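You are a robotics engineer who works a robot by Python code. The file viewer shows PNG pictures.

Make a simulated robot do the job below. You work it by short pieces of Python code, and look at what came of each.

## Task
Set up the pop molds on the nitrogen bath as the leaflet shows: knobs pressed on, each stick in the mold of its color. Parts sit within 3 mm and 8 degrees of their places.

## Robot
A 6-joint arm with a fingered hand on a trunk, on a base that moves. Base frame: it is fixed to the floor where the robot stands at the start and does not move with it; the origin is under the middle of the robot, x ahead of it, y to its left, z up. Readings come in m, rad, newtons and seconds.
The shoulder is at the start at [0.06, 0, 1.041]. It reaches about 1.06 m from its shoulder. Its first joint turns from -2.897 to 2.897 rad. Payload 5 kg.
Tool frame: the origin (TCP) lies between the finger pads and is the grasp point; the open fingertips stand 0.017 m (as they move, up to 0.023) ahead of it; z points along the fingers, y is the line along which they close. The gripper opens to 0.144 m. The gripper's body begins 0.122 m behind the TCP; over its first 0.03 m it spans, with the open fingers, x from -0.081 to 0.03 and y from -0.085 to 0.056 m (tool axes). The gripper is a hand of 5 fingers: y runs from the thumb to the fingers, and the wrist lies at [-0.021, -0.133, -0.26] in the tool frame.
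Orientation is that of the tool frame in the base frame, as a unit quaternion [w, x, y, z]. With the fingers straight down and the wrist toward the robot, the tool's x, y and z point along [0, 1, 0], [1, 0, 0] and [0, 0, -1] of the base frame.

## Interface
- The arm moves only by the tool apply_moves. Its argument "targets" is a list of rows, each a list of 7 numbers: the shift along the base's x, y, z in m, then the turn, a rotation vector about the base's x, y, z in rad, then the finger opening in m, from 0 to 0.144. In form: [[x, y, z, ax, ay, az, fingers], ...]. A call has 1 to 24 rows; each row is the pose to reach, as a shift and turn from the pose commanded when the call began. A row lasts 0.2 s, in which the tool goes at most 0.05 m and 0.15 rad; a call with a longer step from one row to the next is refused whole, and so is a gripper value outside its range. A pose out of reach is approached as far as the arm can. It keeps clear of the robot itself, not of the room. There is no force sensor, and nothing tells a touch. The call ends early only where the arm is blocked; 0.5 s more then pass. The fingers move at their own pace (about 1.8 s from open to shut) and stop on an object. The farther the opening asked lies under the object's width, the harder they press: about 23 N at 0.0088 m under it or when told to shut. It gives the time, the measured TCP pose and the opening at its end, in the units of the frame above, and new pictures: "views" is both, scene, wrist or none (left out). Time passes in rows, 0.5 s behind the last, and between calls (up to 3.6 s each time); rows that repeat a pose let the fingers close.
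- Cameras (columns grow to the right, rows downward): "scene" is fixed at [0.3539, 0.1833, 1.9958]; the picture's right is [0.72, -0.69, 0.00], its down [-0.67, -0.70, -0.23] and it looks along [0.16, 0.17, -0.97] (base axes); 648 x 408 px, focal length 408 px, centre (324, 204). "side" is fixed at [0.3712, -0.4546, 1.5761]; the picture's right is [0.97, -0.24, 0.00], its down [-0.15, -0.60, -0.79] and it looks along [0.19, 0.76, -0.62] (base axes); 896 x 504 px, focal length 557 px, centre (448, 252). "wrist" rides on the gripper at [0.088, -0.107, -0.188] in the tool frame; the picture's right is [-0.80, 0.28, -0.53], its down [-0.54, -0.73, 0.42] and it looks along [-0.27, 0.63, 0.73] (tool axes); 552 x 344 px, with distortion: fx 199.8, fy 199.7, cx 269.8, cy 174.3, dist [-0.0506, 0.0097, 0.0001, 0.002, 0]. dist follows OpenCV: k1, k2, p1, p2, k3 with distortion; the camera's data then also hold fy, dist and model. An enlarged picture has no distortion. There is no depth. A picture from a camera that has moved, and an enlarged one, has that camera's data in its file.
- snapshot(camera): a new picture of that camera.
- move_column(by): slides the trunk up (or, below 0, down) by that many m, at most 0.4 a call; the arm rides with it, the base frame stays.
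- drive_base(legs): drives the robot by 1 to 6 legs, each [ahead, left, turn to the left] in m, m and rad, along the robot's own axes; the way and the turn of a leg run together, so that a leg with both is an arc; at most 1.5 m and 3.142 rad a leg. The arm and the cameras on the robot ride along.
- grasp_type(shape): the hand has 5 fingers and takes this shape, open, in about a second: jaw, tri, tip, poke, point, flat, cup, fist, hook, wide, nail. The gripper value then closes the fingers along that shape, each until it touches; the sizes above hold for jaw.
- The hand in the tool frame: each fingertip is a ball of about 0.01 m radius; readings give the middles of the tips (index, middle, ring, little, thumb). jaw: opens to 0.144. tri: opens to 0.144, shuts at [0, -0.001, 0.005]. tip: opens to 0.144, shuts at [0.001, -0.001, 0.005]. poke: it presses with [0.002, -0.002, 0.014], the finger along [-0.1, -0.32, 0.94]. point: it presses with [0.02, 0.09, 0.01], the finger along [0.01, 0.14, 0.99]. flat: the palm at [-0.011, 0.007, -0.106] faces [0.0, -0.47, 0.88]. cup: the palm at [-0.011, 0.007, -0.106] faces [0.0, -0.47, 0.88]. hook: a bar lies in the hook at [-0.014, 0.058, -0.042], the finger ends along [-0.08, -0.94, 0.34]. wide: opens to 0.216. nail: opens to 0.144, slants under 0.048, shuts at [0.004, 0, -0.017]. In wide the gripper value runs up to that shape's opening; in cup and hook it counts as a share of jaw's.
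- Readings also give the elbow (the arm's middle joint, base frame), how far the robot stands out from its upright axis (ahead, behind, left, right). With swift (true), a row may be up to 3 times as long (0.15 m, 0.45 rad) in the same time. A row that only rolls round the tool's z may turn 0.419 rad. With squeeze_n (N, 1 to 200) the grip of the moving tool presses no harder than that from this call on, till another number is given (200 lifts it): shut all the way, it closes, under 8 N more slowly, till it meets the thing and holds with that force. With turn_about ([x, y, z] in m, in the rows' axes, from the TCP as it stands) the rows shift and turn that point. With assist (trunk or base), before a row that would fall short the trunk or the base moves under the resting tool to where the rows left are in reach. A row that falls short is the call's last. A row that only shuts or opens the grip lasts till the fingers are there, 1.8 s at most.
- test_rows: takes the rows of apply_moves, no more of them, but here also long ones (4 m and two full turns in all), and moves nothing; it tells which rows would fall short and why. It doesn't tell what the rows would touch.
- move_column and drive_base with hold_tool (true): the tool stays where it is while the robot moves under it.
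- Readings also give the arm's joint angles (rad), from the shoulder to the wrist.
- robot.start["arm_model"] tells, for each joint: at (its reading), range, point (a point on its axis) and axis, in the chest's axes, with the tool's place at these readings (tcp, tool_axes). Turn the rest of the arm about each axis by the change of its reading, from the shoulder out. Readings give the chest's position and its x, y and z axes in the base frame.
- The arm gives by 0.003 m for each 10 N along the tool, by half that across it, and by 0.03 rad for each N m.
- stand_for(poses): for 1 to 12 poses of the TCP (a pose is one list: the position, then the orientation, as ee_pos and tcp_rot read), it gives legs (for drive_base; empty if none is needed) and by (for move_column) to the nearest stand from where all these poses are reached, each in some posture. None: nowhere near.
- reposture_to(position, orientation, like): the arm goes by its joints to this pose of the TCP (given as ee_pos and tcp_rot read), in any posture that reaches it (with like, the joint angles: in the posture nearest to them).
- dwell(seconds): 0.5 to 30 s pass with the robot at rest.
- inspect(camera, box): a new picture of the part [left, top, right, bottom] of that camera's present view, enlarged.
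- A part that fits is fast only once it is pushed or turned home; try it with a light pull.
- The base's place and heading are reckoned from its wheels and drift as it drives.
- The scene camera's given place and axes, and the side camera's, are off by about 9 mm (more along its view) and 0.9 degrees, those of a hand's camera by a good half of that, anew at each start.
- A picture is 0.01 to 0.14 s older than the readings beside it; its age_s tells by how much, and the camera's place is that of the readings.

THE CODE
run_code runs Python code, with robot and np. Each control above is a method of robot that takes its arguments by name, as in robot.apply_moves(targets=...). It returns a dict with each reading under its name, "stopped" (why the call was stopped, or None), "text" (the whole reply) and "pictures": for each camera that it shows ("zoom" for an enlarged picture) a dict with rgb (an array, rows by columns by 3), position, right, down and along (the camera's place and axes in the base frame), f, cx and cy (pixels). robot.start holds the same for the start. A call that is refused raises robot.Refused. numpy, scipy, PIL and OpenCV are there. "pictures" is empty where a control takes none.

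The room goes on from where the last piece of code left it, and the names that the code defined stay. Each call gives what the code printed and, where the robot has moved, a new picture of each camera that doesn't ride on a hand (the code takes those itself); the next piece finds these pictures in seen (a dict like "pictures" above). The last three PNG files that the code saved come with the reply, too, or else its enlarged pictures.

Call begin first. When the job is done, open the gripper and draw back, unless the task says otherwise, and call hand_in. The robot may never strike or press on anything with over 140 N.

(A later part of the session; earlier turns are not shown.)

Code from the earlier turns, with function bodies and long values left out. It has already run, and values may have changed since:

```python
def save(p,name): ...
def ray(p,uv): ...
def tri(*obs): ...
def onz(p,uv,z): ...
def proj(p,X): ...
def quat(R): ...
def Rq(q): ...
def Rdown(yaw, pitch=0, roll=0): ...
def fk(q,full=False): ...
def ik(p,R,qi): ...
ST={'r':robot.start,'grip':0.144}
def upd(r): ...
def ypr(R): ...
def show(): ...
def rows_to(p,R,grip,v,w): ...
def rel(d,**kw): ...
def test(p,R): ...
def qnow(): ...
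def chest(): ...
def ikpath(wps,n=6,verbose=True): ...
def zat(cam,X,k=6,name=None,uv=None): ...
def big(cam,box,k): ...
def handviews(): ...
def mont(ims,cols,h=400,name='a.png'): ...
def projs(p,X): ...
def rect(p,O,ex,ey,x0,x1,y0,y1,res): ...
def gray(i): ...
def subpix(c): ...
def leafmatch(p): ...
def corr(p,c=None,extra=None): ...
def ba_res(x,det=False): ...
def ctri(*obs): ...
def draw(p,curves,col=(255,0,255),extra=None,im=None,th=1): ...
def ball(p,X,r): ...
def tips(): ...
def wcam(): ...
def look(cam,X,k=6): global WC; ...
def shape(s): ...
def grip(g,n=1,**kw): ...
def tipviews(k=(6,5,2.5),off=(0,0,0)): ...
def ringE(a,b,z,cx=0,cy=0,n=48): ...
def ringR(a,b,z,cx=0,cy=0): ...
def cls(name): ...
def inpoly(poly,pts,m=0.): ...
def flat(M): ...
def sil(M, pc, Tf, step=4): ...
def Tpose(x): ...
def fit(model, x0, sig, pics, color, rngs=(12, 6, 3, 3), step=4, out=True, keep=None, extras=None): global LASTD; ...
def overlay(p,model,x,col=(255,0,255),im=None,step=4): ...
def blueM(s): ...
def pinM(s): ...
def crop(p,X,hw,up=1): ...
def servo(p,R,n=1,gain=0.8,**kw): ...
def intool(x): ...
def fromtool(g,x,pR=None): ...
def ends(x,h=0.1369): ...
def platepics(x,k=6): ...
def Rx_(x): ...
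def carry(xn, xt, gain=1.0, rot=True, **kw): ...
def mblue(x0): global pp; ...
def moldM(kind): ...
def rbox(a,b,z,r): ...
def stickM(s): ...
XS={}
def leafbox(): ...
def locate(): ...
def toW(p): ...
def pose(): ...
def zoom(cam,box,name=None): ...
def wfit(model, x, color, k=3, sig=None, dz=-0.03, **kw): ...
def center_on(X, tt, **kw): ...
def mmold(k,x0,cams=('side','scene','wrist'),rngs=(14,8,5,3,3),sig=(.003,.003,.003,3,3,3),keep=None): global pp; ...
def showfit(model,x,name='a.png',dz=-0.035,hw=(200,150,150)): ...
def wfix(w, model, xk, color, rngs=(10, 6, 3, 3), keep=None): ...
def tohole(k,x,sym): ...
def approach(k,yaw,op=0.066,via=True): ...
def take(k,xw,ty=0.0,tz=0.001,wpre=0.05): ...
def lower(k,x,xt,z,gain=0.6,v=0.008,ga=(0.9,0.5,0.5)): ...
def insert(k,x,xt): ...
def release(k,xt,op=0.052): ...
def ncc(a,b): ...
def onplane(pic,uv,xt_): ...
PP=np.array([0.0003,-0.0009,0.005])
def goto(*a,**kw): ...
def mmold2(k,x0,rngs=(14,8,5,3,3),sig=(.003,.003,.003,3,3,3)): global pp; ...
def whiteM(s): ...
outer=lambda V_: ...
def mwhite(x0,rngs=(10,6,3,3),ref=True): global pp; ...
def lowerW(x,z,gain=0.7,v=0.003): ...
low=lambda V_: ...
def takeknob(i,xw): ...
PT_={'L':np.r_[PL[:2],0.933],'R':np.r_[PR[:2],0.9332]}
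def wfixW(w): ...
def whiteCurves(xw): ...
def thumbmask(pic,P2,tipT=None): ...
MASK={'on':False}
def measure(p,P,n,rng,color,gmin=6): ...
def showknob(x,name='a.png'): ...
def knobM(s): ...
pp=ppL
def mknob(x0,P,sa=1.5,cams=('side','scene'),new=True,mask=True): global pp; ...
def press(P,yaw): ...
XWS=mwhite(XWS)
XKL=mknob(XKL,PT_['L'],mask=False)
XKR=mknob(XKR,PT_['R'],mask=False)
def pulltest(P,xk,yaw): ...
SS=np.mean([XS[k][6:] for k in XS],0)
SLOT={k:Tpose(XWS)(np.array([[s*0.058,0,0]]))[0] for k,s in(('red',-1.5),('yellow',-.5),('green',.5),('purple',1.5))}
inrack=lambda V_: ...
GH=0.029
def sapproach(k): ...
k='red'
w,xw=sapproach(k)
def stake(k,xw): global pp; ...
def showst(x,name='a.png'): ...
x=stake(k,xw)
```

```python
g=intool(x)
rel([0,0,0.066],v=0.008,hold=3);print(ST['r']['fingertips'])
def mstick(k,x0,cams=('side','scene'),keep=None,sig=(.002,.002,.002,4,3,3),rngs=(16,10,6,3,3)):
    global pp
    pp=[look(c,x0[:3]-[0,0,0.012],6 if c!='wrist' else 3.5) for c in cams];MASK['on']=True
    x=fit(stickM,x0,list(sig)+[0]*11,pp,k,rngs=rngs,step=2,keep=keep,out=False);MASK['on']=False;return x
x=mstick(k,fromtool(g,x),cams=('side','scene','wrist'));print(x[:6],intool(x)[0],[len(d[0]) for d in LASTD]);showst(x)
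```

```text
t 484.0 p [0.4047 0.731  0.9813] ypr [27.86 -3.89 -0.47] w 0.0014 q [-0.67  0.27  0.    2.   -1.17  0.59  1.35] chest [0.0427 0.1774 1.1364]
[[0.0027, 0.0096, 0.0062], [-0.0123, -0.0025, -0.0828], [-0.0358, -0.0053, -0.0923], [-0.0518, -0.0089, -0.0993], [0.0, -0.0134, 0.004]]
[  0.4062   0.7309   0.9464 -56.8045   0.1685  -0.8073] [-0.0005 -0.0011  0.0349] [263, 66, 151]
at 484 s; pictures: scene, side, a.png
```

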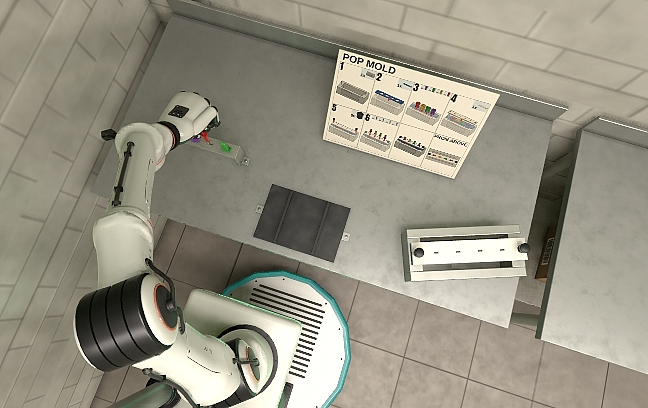

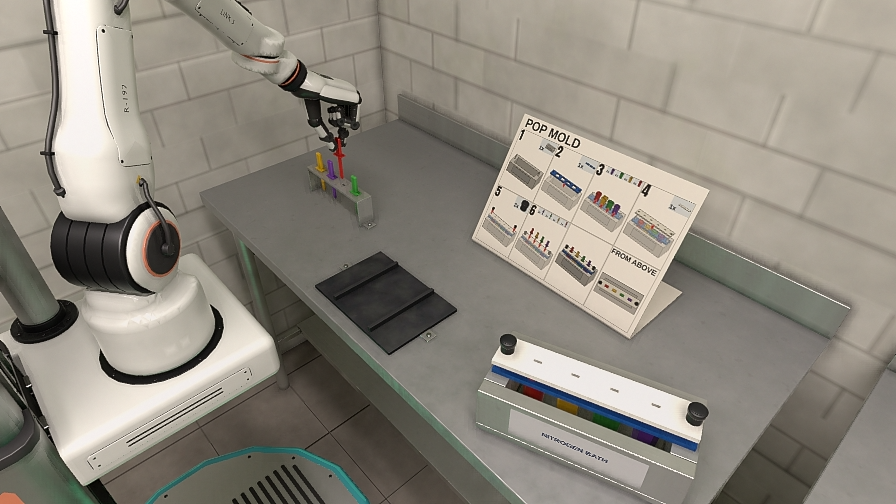

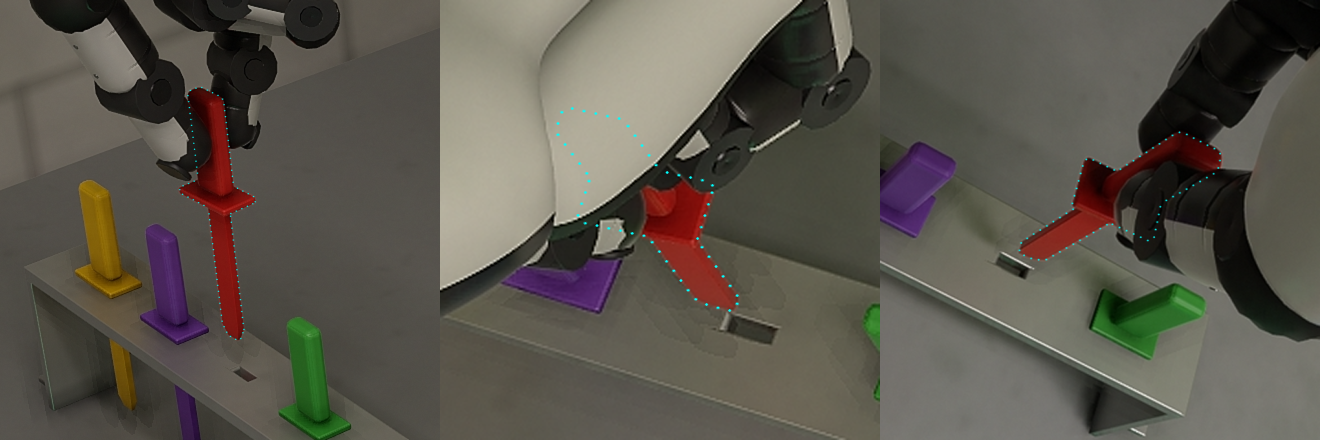

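```python
TIP=np.array([0,0,-SS[8]])
def mslot(k,x0,**kw):
    zf=x0[2]-SLOT[k][2]
    x=mstick(k,x0,keep=lambda V_:V_[:,2]>-zf+0.003,**kw);Rw_=Rx_(XWS);T=Tpose(x)
    s=min(SS[8],x[2]-SLOT[k][2])
    e=(T(np.array([0,0,-s]))-SLOT[k])@Rw_
    print('tip',(T(TIP)-SLOT[k])@Rw_,'at slot',e[:2],'flange',(x[:3]-SLOT[k])@Rw_,'yaw',round(x[3]-XWS[3],1),'tilt',x[4:6].round(1),[len(d[0]) for d in LASTD]);return x,e
def toslot(k,x):
    g=intool(x);p,R=pose()
    goto([p[0],p[1],1.08],v=0.025,quiet=True);goto([0.55,0.42,1.08],quiet=True)
    xt=np.r_[SLOT[k][:2],1.045,XWS[3],0,0,SS];carry(fromtool(g,x),xt,quiet=True,hold=2)
    xt[2]=SLOT[k][2]+SS[8]+0.007;carry(fromtool(g,x),xt,v=0.012,hold=3)
    x,e=mslot(k,fromtool(g,x));return x,xt,e
x,xt,e=toslot(k,x);showst(x)
```

```text
t 494.3 p [0.6332 0.0587 1.0244] ypr [43.18 -4.99 -0.85] w 0.0023 q [ 1.04  0.3   0.    1.84  0.58  1.14 -2.13] chest [0.0438 0.1747 1.1359]
tip [-0.0034  0.0018  0.0068] at slot [-0.0034  0.0018] flange [-0.0034  0.0006  0.0689] yaw -2.8 tilt [0.  1.1] [222, 63]
at 494 s; pictures: scene, side, a.png
```

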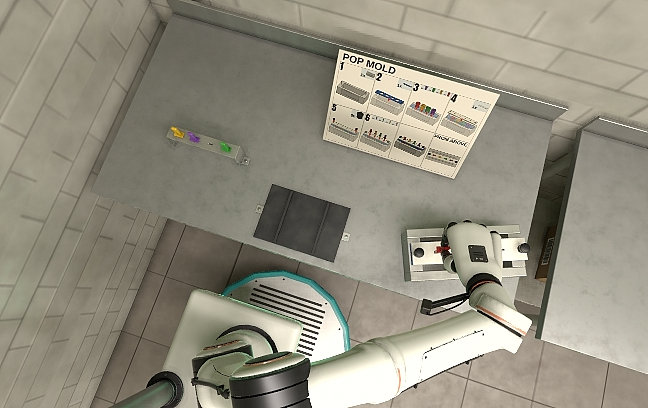

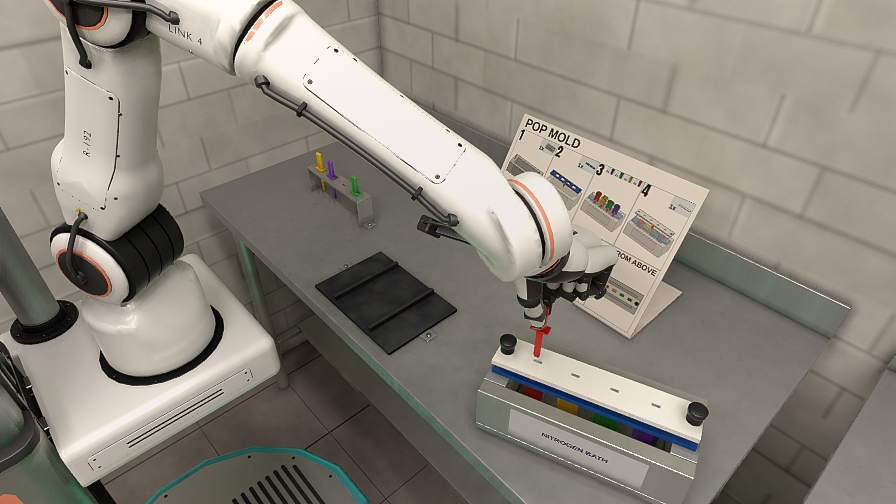

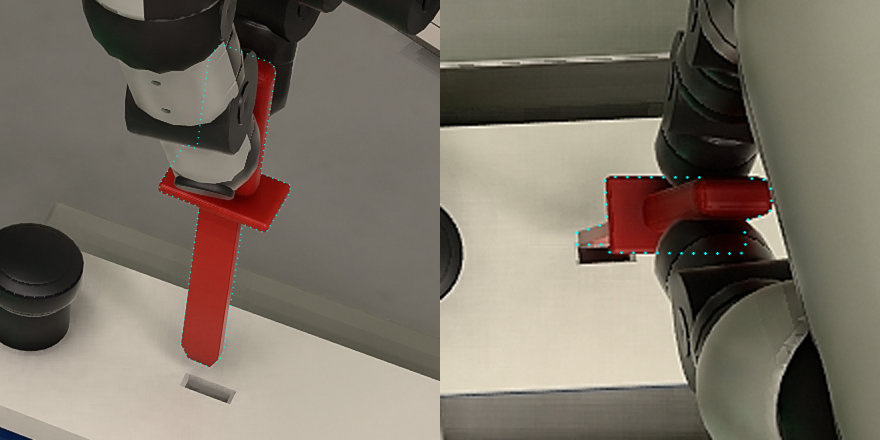

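```python
MASK['on']=True
xx=fit(stickM,x,[.002,.002,.002,4,3,3,0,0,0,0,0,0,.001,.0002,.0005,.001,.001],pp,k,rngs=(6,3,3),step=2);MASK['on']=False
SS=xx[6:].copy();TIP=np.array([0,0,-SS[8]]);xt[6:]=SS
for kk in XS: XS[kk][6:]=SS
x=xx
def align(k,x,xt,z,gain=0.85,ga=0.8,v=0.004):
    t=x.copy();t[3:6]+=ga*(xt[3:6]-x[3:6]);s=np.array([0,0,-min(SS[8],max(z-SLOT[k][2],0.01))])
    now=Tpose(x)(s);want=now[:2]+gain*(SLOT[k][:2]-now[:2]);t[:2]=want-(Rx_(t)@s)[:2];t[2]=z
    carry(x,t,v=v,hold=3,quiet=True);return mslot(k,t,rngs=(10,6,3,3))
x,e=align(k,x,xt,SLOT[k][2]+SS[8]+0.003);showst(x)
```

```text
fit [  0.6326   0.0618   0.99   -43.6658   0.5398   1.1318   0.0138   0.0077   0.0022   0.0076   0.0036   0.0441   0.0054   0.001    0.0639   0.0041   0.003 ] [(258, 0.26), (63, 0.66)]
tip [ 0.0005 -0.0002  0.0032] at slot [ 0.0005 -0.0002] flange [ 0.     -0.0004  0.067 ] yaw -0.9 tilt [-0.5  0.2] [207, 60]
at 495 s; pictures: scene, side, a.png
```

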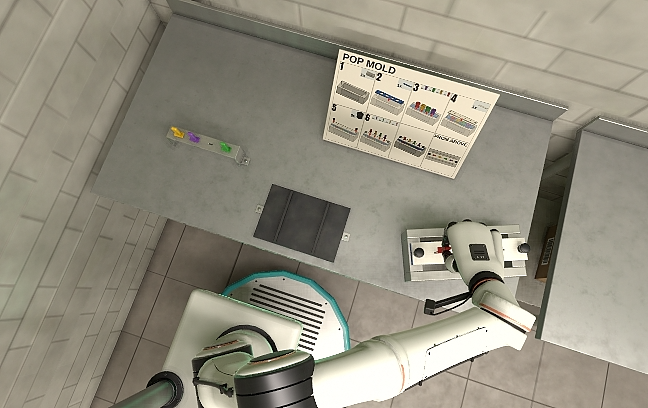

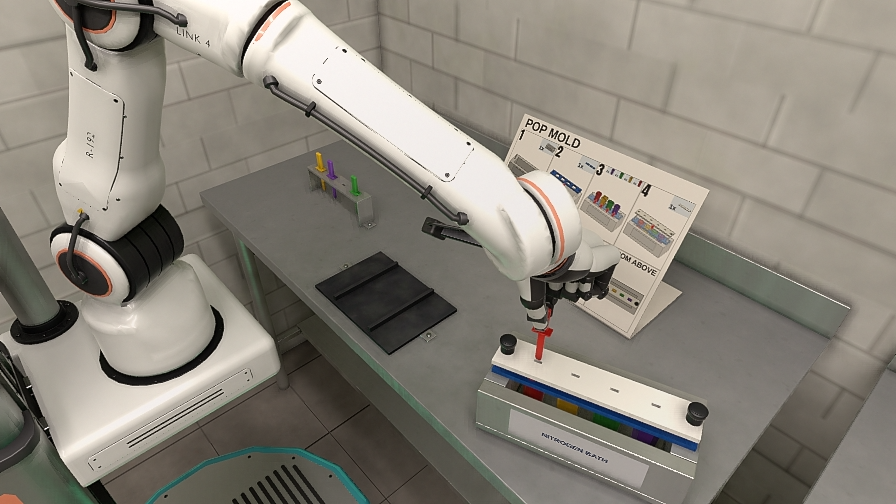

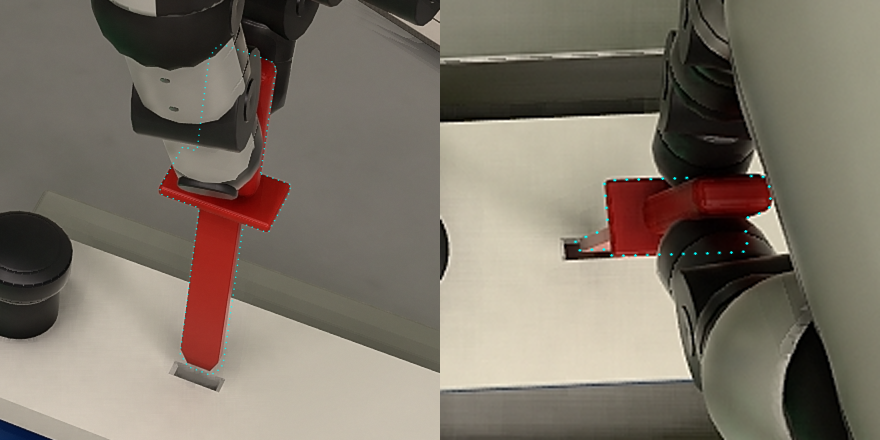

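```python
def showtip(x,k,name='a.png',wr=True):
    X=SLOT[k]+[0,0,0.006];ims=[]
    ps_=list(pp[:2])+([look('wrist',X,6)] if wr else [])
    for p in ps_:
        c=crop(p,X,{'side':60,'scene':40,'wrist':50}[p['cam']],4);im=overlay(c,stickM,x,(0,255,255),step=20)
        ims.append(draw(c,whiteCurves(XWS)[4:],im=im,col=(0,0,255)))
    mont(ims,len(ims),440,name)
showtip(x,k)
```

```text
at 495 s; pictures: a.png
```

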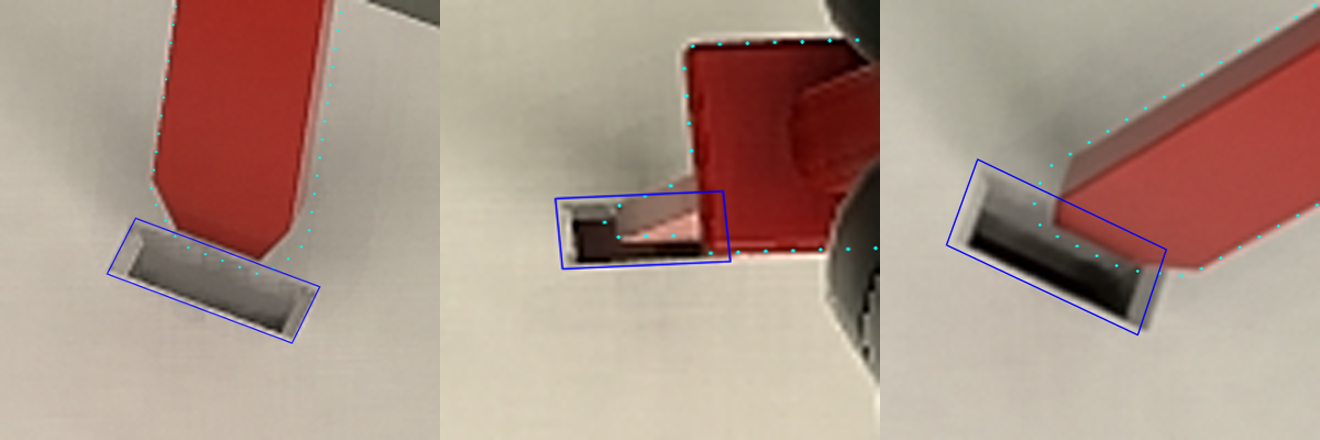

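```python
SS=np.array([0.0138,0.0077,0.0022,0.0076,0.0036,0.0441,0.0050,0.0012,0.0622,0.0045,0.0029]);TIP=np.array([0,0,-SS[8]]);xt[6:]=SS;x[6:]=SS
for kk in XS: XS[kk][6:]=SS
x,e=mslot(k,x,rngs=(8,5,3,3))
x,e=align(k,x,xt,SLOT[k][2]+SS[8]-0.008,gain=0.5,ga=0.3,v=0.002);print(intool(x)[0]);showtip(x,k);showst(x,'b.png')
```

```text
tip [ 0.     -0.0003  0.0048] at slot [ 0.     -0.0003] flange [-0.0001 -0.0004  0.067 ] yaw -0.5 tilt [-0.2  0.1] [265, 63]
tip [ 0.0003  0.0002 -0.0076] at slot [0.0003 0.0002] flange [0.0003 0.0002 0.0546] yaw -0.4 tilt [-0.1  0. ] [226, 59]
[ 0.0013 -0.0026  0.0352]
at 497 s; pictures: scene, side, a.png, b.png
```

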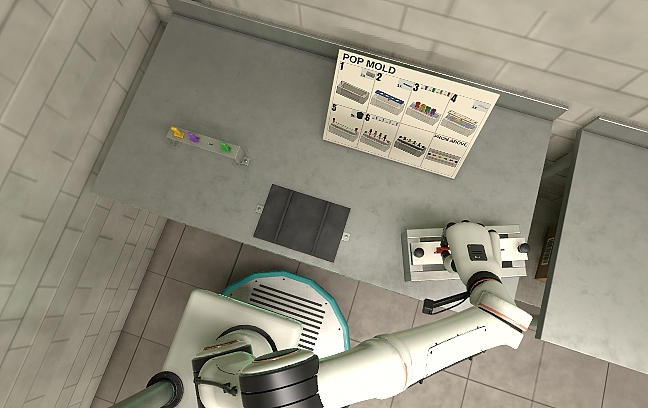

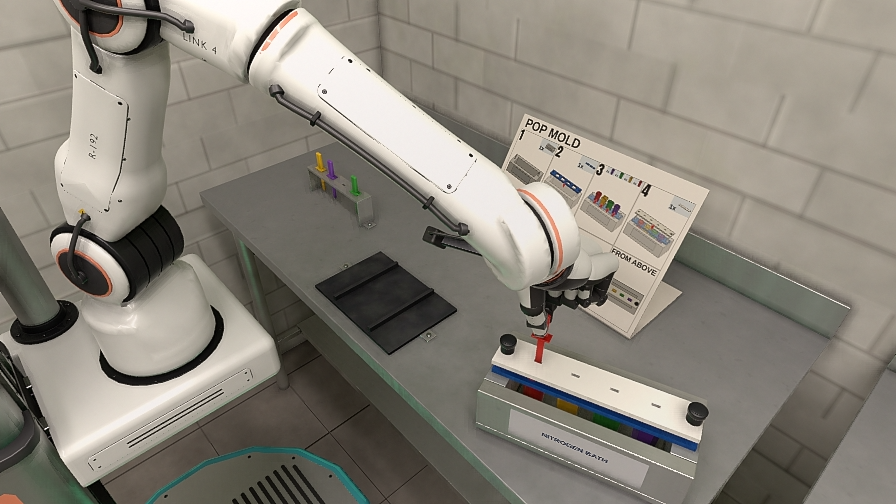

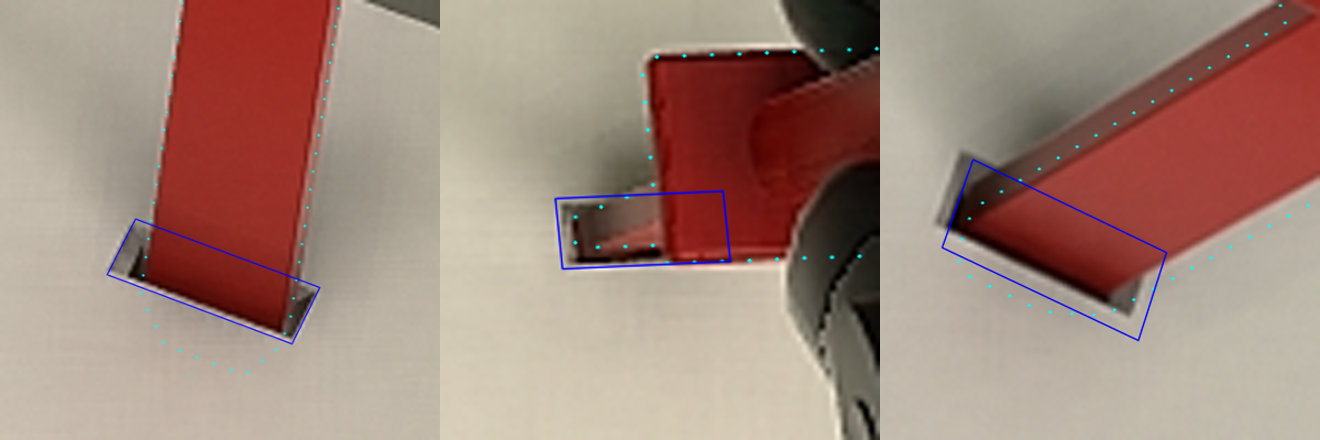

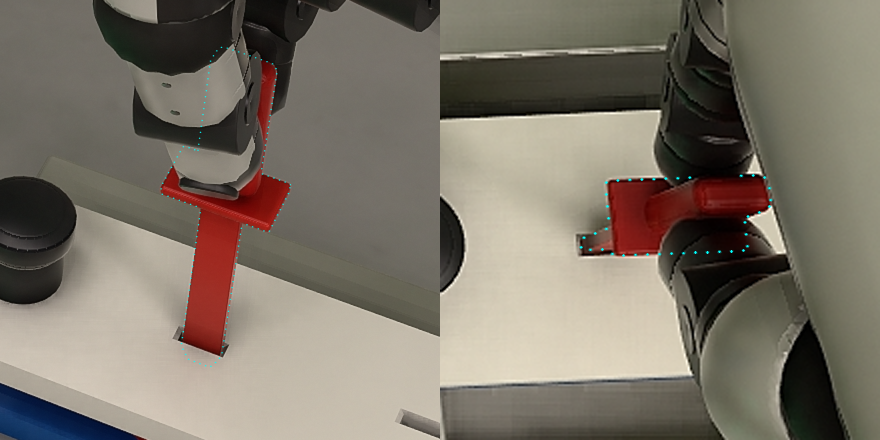

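```python
def finish(k,x,xt):
    x,e=align(k,x,xt,SLOT[k][2]+0.027,gain=0.4,ga=0.2,v=0.004)
    if abs(x[2]-SLOT[k][2]-0.027)>0.003 or np.abs(x[4:6]).max()>3: print('CHECK');return x,False
    x,e=align(k,x,xt,SLOT[k][2]+0.001,gain=0.4,ga=0.0,v=0.004)
    if x[2]-SLOT[k][2]>0.0035: print('CHECK');return x,False
    rel([0,0,SLOT[k][2]-x[2]-0.0012],v=0.001,hold=3,quiet=True)
    grip(0.03,2)
    rel([0,0,0.04],v=0.008,quiet=True);rel([0,0,0.07],quiet=True,hold=2)
    t=xt.copy();t[2]=SLOT[k][2];x,e=mslot(k,t,rngs=(10,6,3,3));return x,True
x,ok=finish(k,x,xt);showst(x)
```

```text
tip [ 0.0007 -0.0001 -0.0347] at slot [ 0.0003 -0.0002] flange [-0.0001 -0.0002  0.0275] yaw -1.0 tilt [-0.8  0.1] [139, 51]
tip [-0.0008 -0.0001 -0.061 ] at slot [-0.0005 -0.0003] flange [-0.0005 -0.0003  0.0012] yaw -1.2 tilt [0.2 0.2] [56, 21]
w 0.0307 [[0.001, 0.026, 0.0063], [-0.0128, -0.0049, -0.068], [-0.0365, -0.0103, -0.0792], [-0.0504, -0.0114, -0.0883], [0.0003, -0.0268, 0.0046]]
tip [-0.0017  0.0021 -0.0613] at slot [-0.0006  0.0007] flange [-0.0006  0.0007  0.0009] yaw 2.0 tilt [0.9 1.3] [117, 18]
at 507 s; pictures: scene, side, a.png
```

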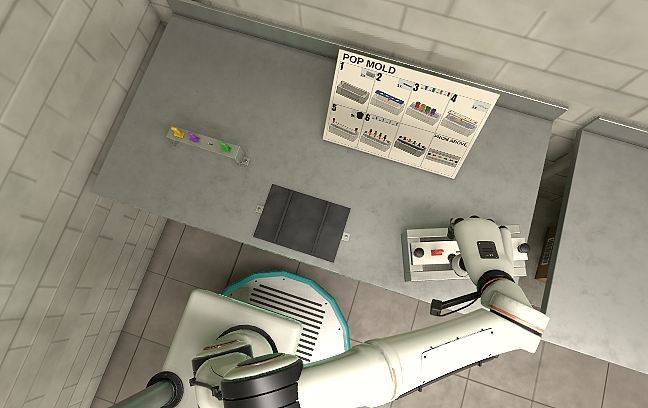

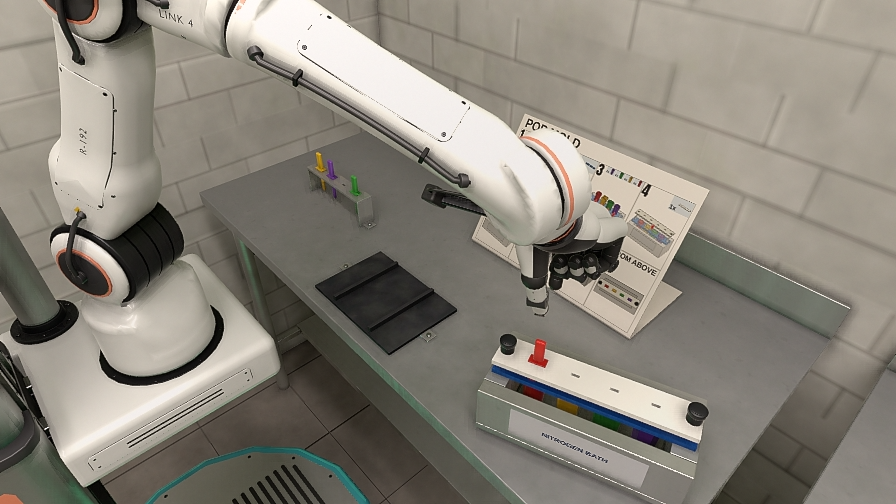

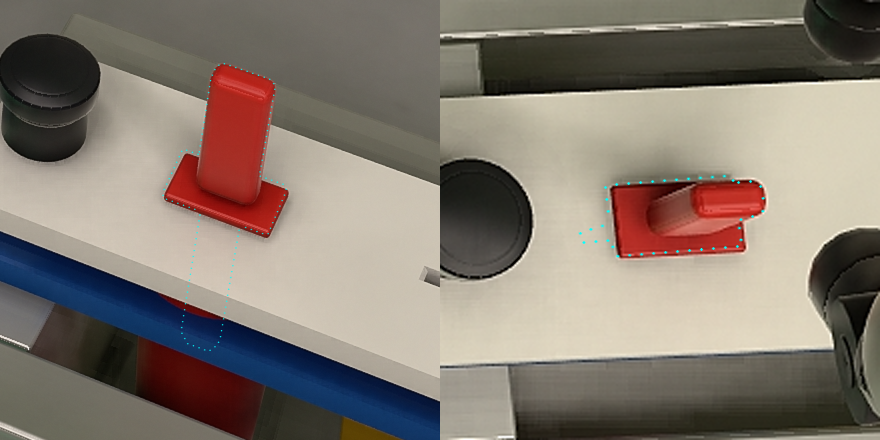

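```python
def fetch(k):
    goto([0.6,0.2,1.07],Rdown(35,3.5),quiet=True,v=0.04);goto([0.52,0.5,1.07],Rdown(28,3.5),quiet=True,v=0.04)
    w,xw=sapproach(k)
    if np.abs((xw-XS[k])[:3]).max()>0.005: print('CHECK');save(overlay(w,stickM,xw,(0,255,255)),'a.png');return None
    x=stake(k,xw);g=intool(x)
    if abs(x[2]-XS[k][2]-0.012)>0.004: print('CHECK');showst(x);return None
    rel([0,0,0.066],v=0.008,hold=3,quiet=True)
    x=mstick(k,fromtool(g,x),cams=('side','scene','wrist'));print(x[:6],intool(x)[0],[len(d[0]) for d in LASTD],ST['r']['fingertips']);showst(x);return x
k='yellow';x=fetch(k)
```

```text
t 517.1 p [0.3607 0.8173 0.9377] ypr [28.26 -3.5  -0.05] w 0.0308 q [-0.81  0.5   0.    1.78 -1.2   0.67  1.45] chest [0.0429 0.1776 1.1359]
wrist shift [ 0.0009  0.0006 -0.0007] 110 [[0.001, 0.026, 0.0063], [-0.0129, -0.006, -0.0665], [-0.0361, -0.0095, -0.0786], [-0.0504, -0.0114, -0.0883], [0.0003, -0.0268, 0.0046]]
[ 0.0005  0.001  -0.0365]
t 519.7 p [0.3603 0.8181 0.9014] ypr [28.26 -3.5  -0.05] w 0.0308 q [-0.81  0.56  0.    1.79 -1.29  0.64  1.57] chest [0.0429 0.1777 1.1359]
w 0.0174 [[0.0011, 0.0162, 0.0053], [-0.012, -0.0044, -0.0669], [-0.0349, -0.0104, -0.0797], [-0.051, -0.0123, -0.0882], [0.0003, -0.0184, 0.0049]]
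w 0.0057 [[0.0015, 0.0114, 0.0049], [-0.0119, -0.0051, -0.0789], [-0.0347, -0.0088, -0.0886], [-0.0505, -0.0101, -0.0961], [0.0001, -0.0137, 0.0043]]
in rack [ 0.0009  0.0005  0.0133  3.3086 -0.5374 -3.8707] [166, 18]
[  0.3606   0.8197   0.9468 -57.5253  -0.1691  -3.1622] [ 0.0012 -0.001   0.0322] [260, 87, 167] [[0.0015, 0.0114, 0.0049], [-0.0127, -0.0028, -0.0829], [-0.0349, -0.0058, -0.0935], [-0.0528, -0.0079, -0.0997], [0.0004, -0.0126, 0.0045]]
at 526 s; pictures: scene, side, a.png
```

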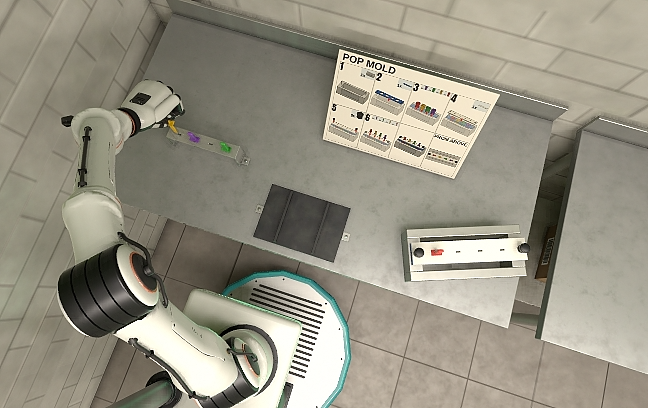

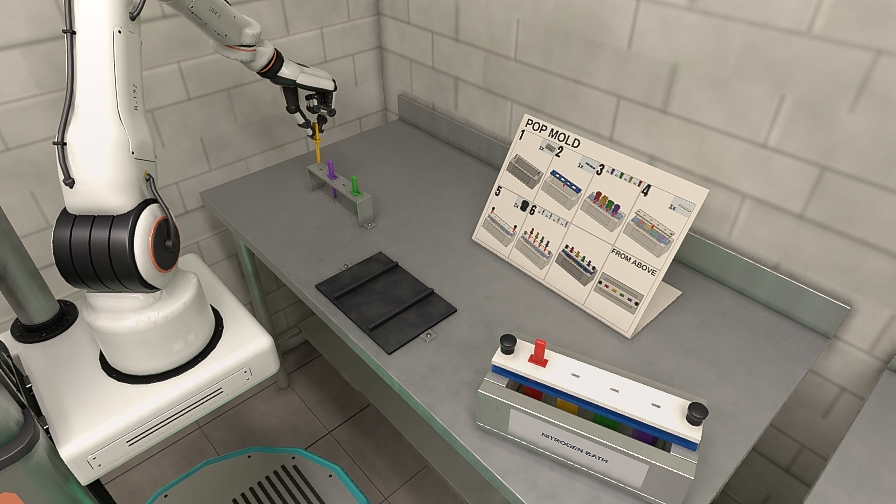

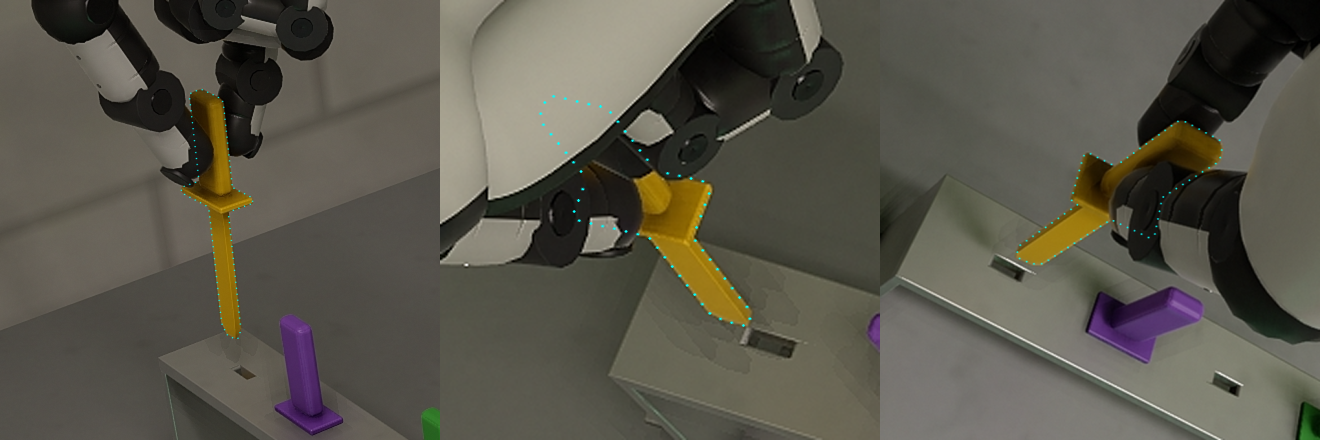

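```python
def lineup(k,x):
    x,xt,e=toslot(k,x)
    for i in range(3):
        x,e=align(k,x,xt,SLOT[k][2]+SS[8]+0.0035,gain=0.85 if i==0 else 0.6)
        if np.abs(e).max()<0.0007 and np.abs(x[4:6]).max()<1 and abs(x[3]-xt[3])<2.5: break
    showtip(x,k);showst(x,'b.png');return x,xt,e
x,xt,e=lineup(k,x)
```

```text
t 538.5 p [0.6769 0.0175 1.0237] ypr [44.01 -6.43  0.1 ] w 0.0064 q [ 1.08  0.48  0.    1.6   0.53  1.26 -2.14] chest [0.0448 0.1741 1.1347]
tip [-0.0014  0.0006  0.0097] at slot [-0.0014  0.0006] flange [-0.0012  0.0006  0.0719] yaw -5.8 tilt [0.1 0. ] [216, 78]
tip [-0.0007  0.0014  0.0029] at slot [-0.0007  0.0014] flange [-0.0004  0.0008  0.0651] yaw -0.4 tilt [0.2 0.5] [221, 69]
tip [-0.0007  0.0005  0.0028] at slot [-0.0007  0.0005] flange [-0.0002  0.0004  0.065 ] yaw 0.2 tilt [0.3 0.1] [228, 73]
tip [ 0.0005 -0.0003  0.0039] at slot [ 0.0005 -0.0003] flange [ 0.0004 -0.0004  0.0661] yaw 0.4 tilt [-0.2  0. ] [231, 71]
at 541 s; pictures: scene, side, a.png, b.png
```

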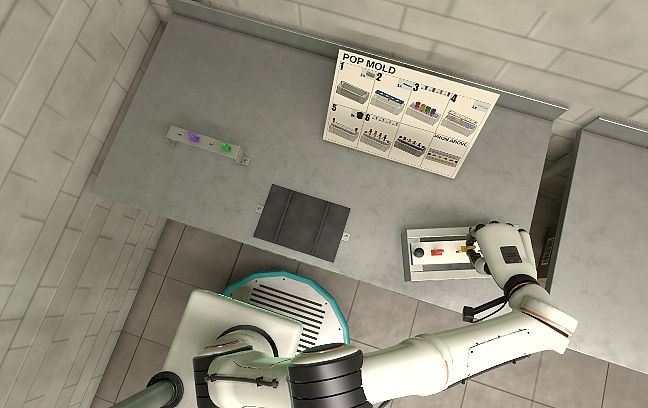

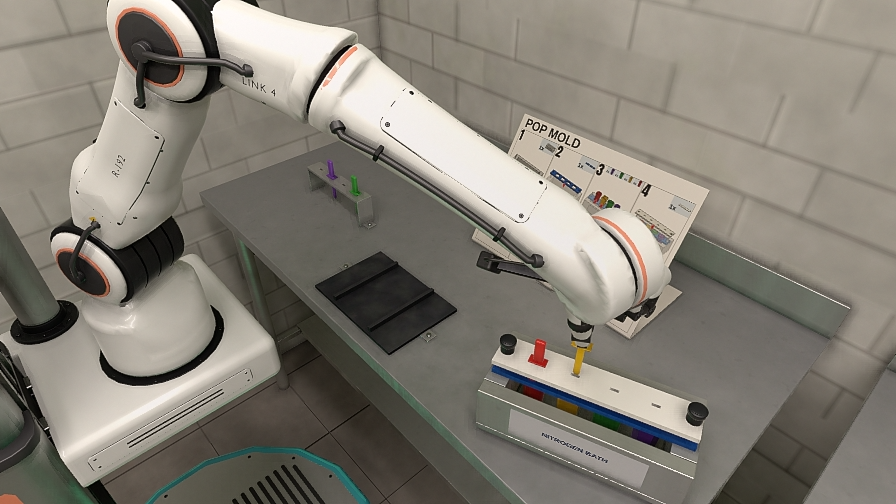

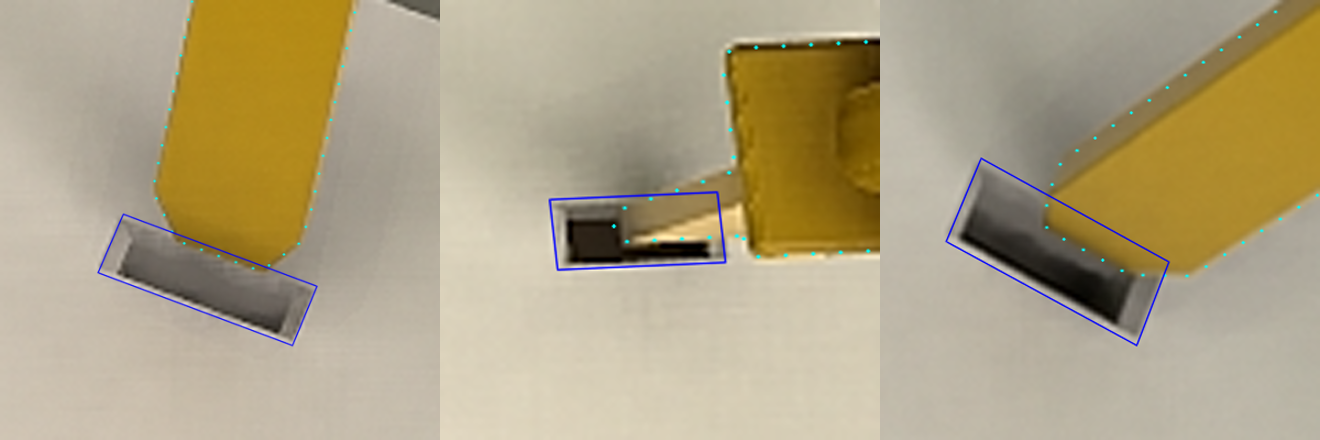

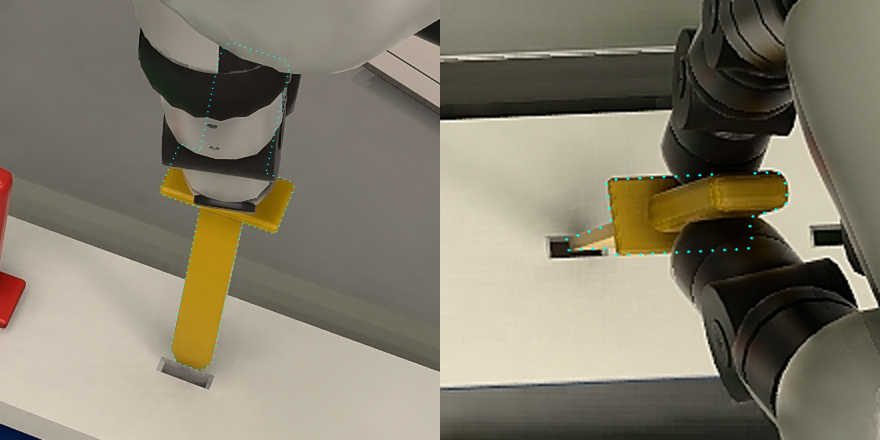

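```python
def mslot(k,x0,**kw):
    zf=x0[2]-SLOT[k][2]
    x=mstick(k,x0,keep=lambda V_:(V_[:,2]>-zf+0.003)|((V_[:,2]>-1e-5)),**kw);Rw_=Rx_(XWS);T=Tpose(x)
    s=min(SS[8],x[2]-SLOT[k][2])
    e=(T(np.array([0,0,-s]))-SLOT[k])@Rw_
    print('tip',(T(TIP)-SLOT[k])@Rw_,'at slot',e[:2],'flange',(x[:3]-SLOT[k])@Rw_,'yaw',round(x[3]-XWS[3],1),'tilt',x[4:6].round(1),[len(d[0]) for d in LASTD]);return x,e
def goin(k,x,xt):
    z=SLOT[k][2]+SS[8]-0.008
    x,e=align(k,x,xt,z,gain=0.4,ga=0.0,v=0.002)
    if abs(x[2]-z)>0.0025 or np.abs(x[4:6]).max()>2: print('CHECK');showtip(x,k,'b.png');return x,False
    return finish(k,x,xt)
x,ok=goin(k,x,xt);showst(x)
```

```text
tip [ 0.0003 -0.0003 -0.008 ] at slot [ 0.0003 -0.0002] flange [0.0005 0.0005 0.0542] yaw 3.4 tilt [ 0.2 -0.8] [174, 78]
tip [-0.     -0.0007 -0.035 ] at slot [ 0.0001 -0.0005] flange [ 0.0003 -0.0003  0.0272] yaw 1.4 tilt [ 0.1 -0.4] [81, 73]
tip [-0.0005 -0.0005 -0.0614] at slot [-0.0006  0.0001] flange [-0.0006  0.0001  0.0008] yaw 1.7 tilt [-0.1 -0.6] [56, 61]
w 0.0314 [[-0.0005, 0.0264, 0.0041], [-0.0116, -0.0059, -0.0681], [-0.0347, -0.0098, -0.0787], [-0.0519, -0.0107, -0.0881], [0.0, -0.0263, 0.0035]]
tip [-0.0005 -0.     -0.0614] at slot [-0.0005  0.0001] flange [-0.0005  0.0001  0.0008] yaw 1.7 tilt [-0.2 -0.1] [240, 101]
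at 553 s; pictures: scene, side, a.png
```

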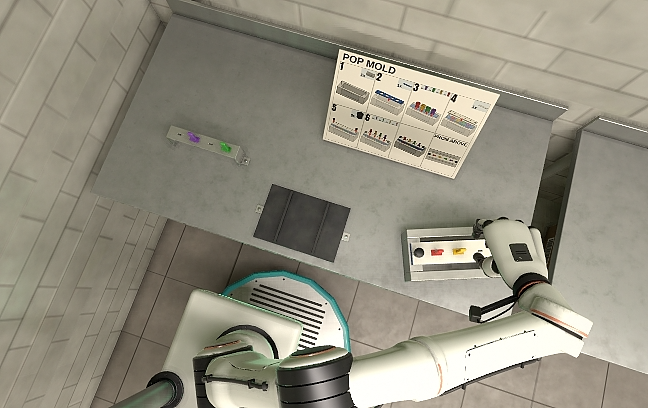

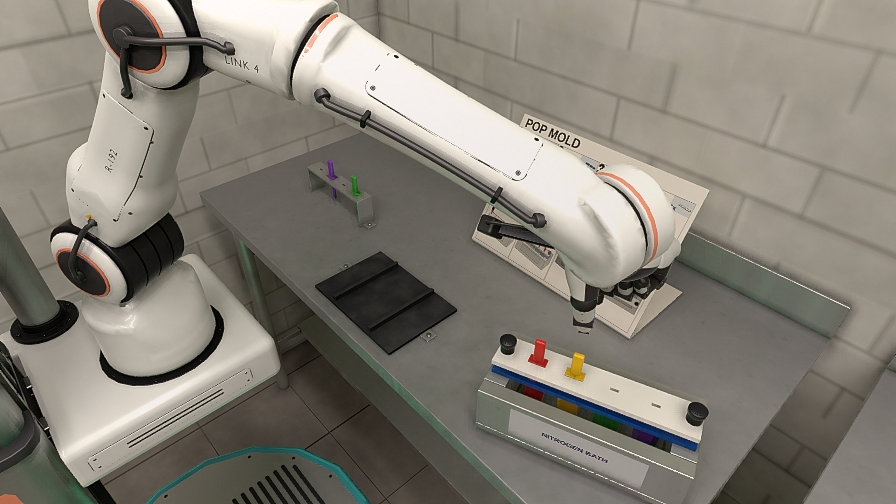

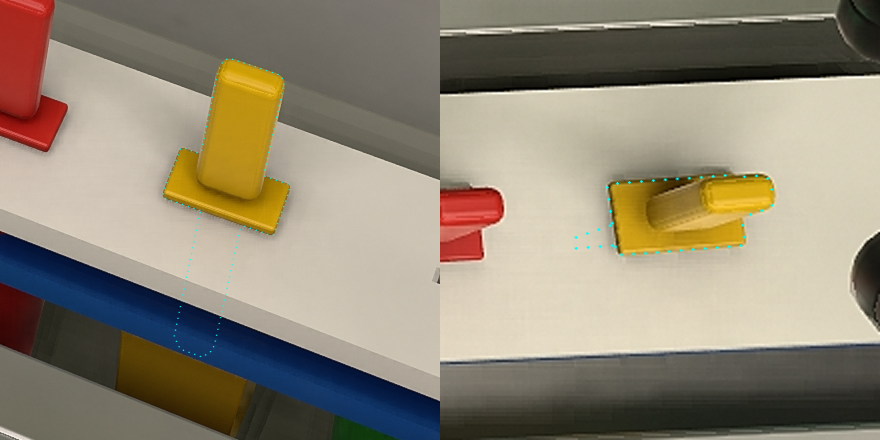

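```python
k='green';x=fetch(k)
if x is not None and np.abs(x[4:6]).max()<6 and abs(intool(x)[0][2]-0.034)<0.005:
    showst(x,'c.png');x,xt,e=lineup(k,x)
```

```text
t 562.1 p [0.4309 0.6859 0.9371] ypr [28.   -3.3  -0.16] w 0.0314 q [-0.58  0.28  0.    2.11 -1.37  0.44  1.58] chest [0.0422 0.1768 1.1357]
wrist shift [-0.0014  0.0003  0.0019] 103 [[-0.0005, 0.0264, 0.0041], [-0.012, -0.0065, -0.0663], [-0.0349, -0.0102, -0.0782], [-0.0516, -0.0115, -0.0876], [0.0, -0.0263, 0.0035]]
[-0.0007  0.0002 -0.0338]
t 564.3 p [0.4297 0.6856 0.9038] ypr [28.16 -3.3  -0.17] w 0.0314 q [-0.58  0.35  0.    2.12 -1.56  0.43  1.8 ] chest [0.0422 0.1769 1.1357]
w 0.0142 [[0.0013, 0.0148, 0.0051], [-0.012, -0.0043, -0.0705], [-0.0359, -0.0101, -0.0824], [-0.0519, -0.0107, -0.0901], [-0.0001, -0.0151, 0.003]]
w 0.0064 [[0.0022, 0.0117, 0.0058], [-0.0119, -0.0044, -0.0769], [-0.0348, -0.0099, -0.087], [-0.0509, -0.0089, -0.0966], [-0.0001, -0.0123, 0.0035]]
in rack [ 0.0003  0.0007  0.014   2.426   0.0702 -2.7095] [128, 5]
[  0.4309   0.6882   0.9471 -58.4055  -0.1232  -2.853 ] [0.0014 0.     0.0347] [259, 61, 153] [[0.0022, 0.0117, 0.0058], [-0.0118, -0.0023, -0.0829], [-0.0363, -0.0067, -0.092], [-0.0517, -0.008, -0.1002], [-0.0001, -0.0123, 0.0035]]
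t 581.2 p [ 0.7209 -0.0235  1.0238] ypr [45.39 -6.23  0.19] w 0.0068 q [ 1.09  0.64  0.    1.33  0.44  1.37 -2.12] chest [0.0436 0.1751 1.1364]
tip [-0.0001 -0.0009  0.0082] at slot [-0.0001 -0.0009] flange [ 0.0003 -0.0022  0.0703] yaw -0.3 tilt [0.2 1.1] [229, 73]
tip [-0.0006  0.0008  0.0036] at slot [-0.0006  0.0008] flange [-0.0002  0.0002  0.0658] yaw -0.3 tilt [0.3 0.4] [248, 70]
tip [0.0005 0.     0.0035] at slot [0.0005 0.    ] flange [0.0005 0.     0.0657] yaw 0.3 tilt [-0.1 -0.1] [257, 72]
tip [-0.0004  0.0002  0.0034] at slot [-0.0004  0.0002] flange [-0.0004  0.0003  0.0656] yaw -0.2 tilt [-0.  -0.1] [256, 76]
at 584 s; pictures: scene, side, c.png, a.png, b.png
```

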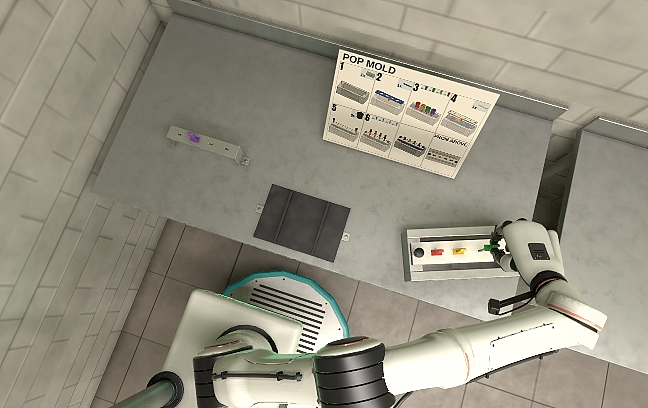

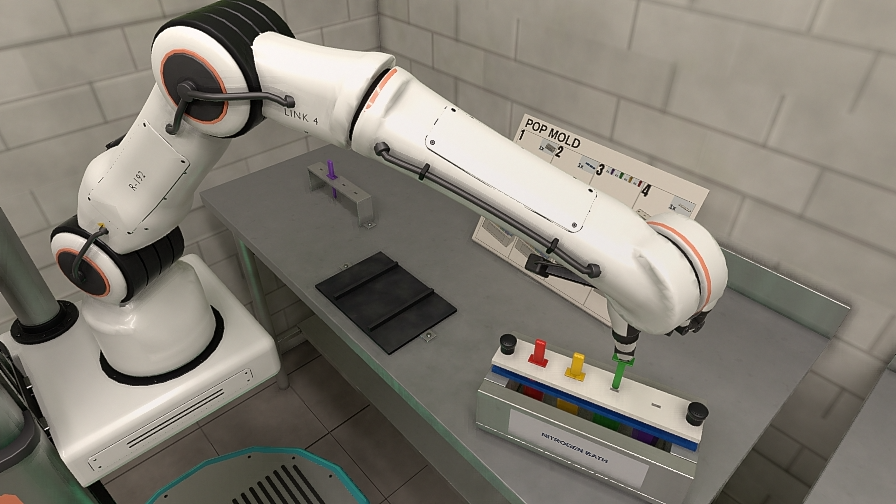

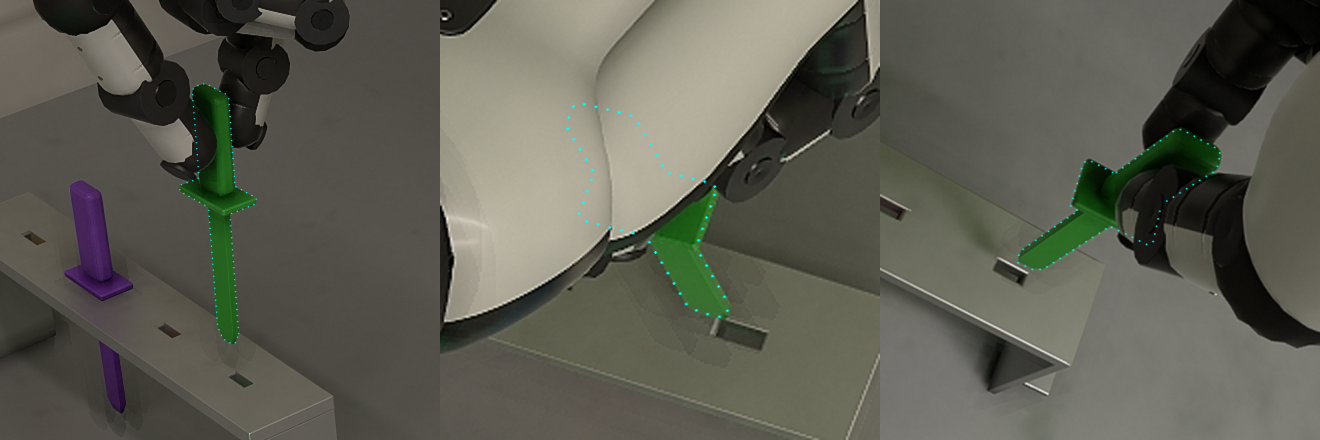

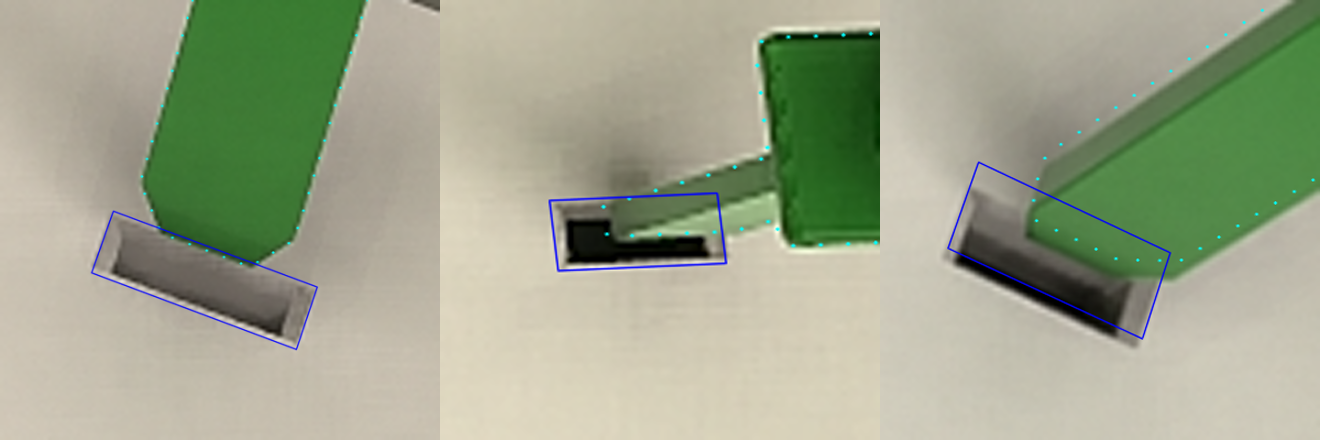

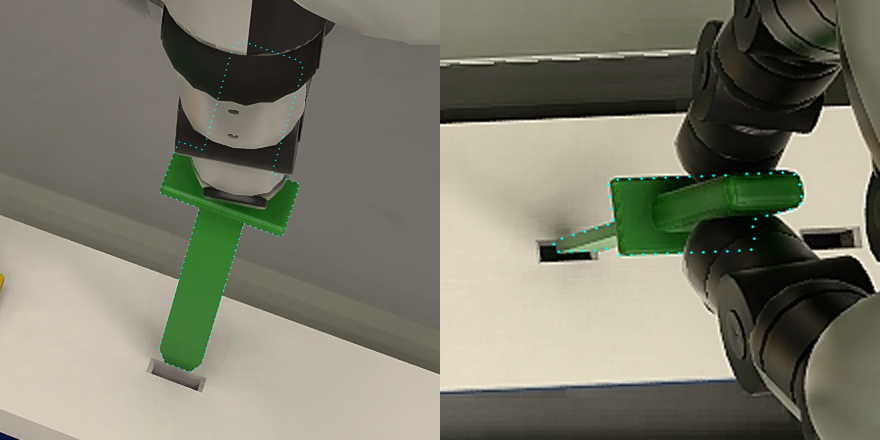

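```python
x,ok=goin(k,x,xt);showst(x)
```

```text
tip [ 0.0002 -0.0002 -0.0084] at slot [ 0.0002 -0.0002] flange [ 0.0003 -0.0004  0.0538] yaw -0.2 tilt [0.  0.1] [201, 64]
tip [-0.0003  0.0005 -0.0347] at slot [-0.0001  0.0005] flange [0.0001 0.0005 0.0275] yaw 0.0 tilt [ 0.3 -0. ] [116, 66]
tip [-0.0003  0.0003 -0.0618] at slot [0.0001 0.0002] flange [0.0001 0.0002 0.0004] yaw -0.0 tilt [0.2 0.1] [68, 69]
w 0.0314 [[-0.0016, 0.0254, 0.0052], [-0.0113, -0.006, -0.0681], [-0.035, -0.0103, -0.0792], [-0.0507, -0.0128, -0.0874], [-0.0001, -0.0257, 0.0041]]
tip [ 0.0005 -0.0004 -0.0619] at slot [ 0.0003 -0.0004] flange [ 0.0003 -0.0004  0.0003] yaw -0.2 tilt [-0.3 -0.1] [232, 92]
at 596 s; pictures: scene, side, a.png
```

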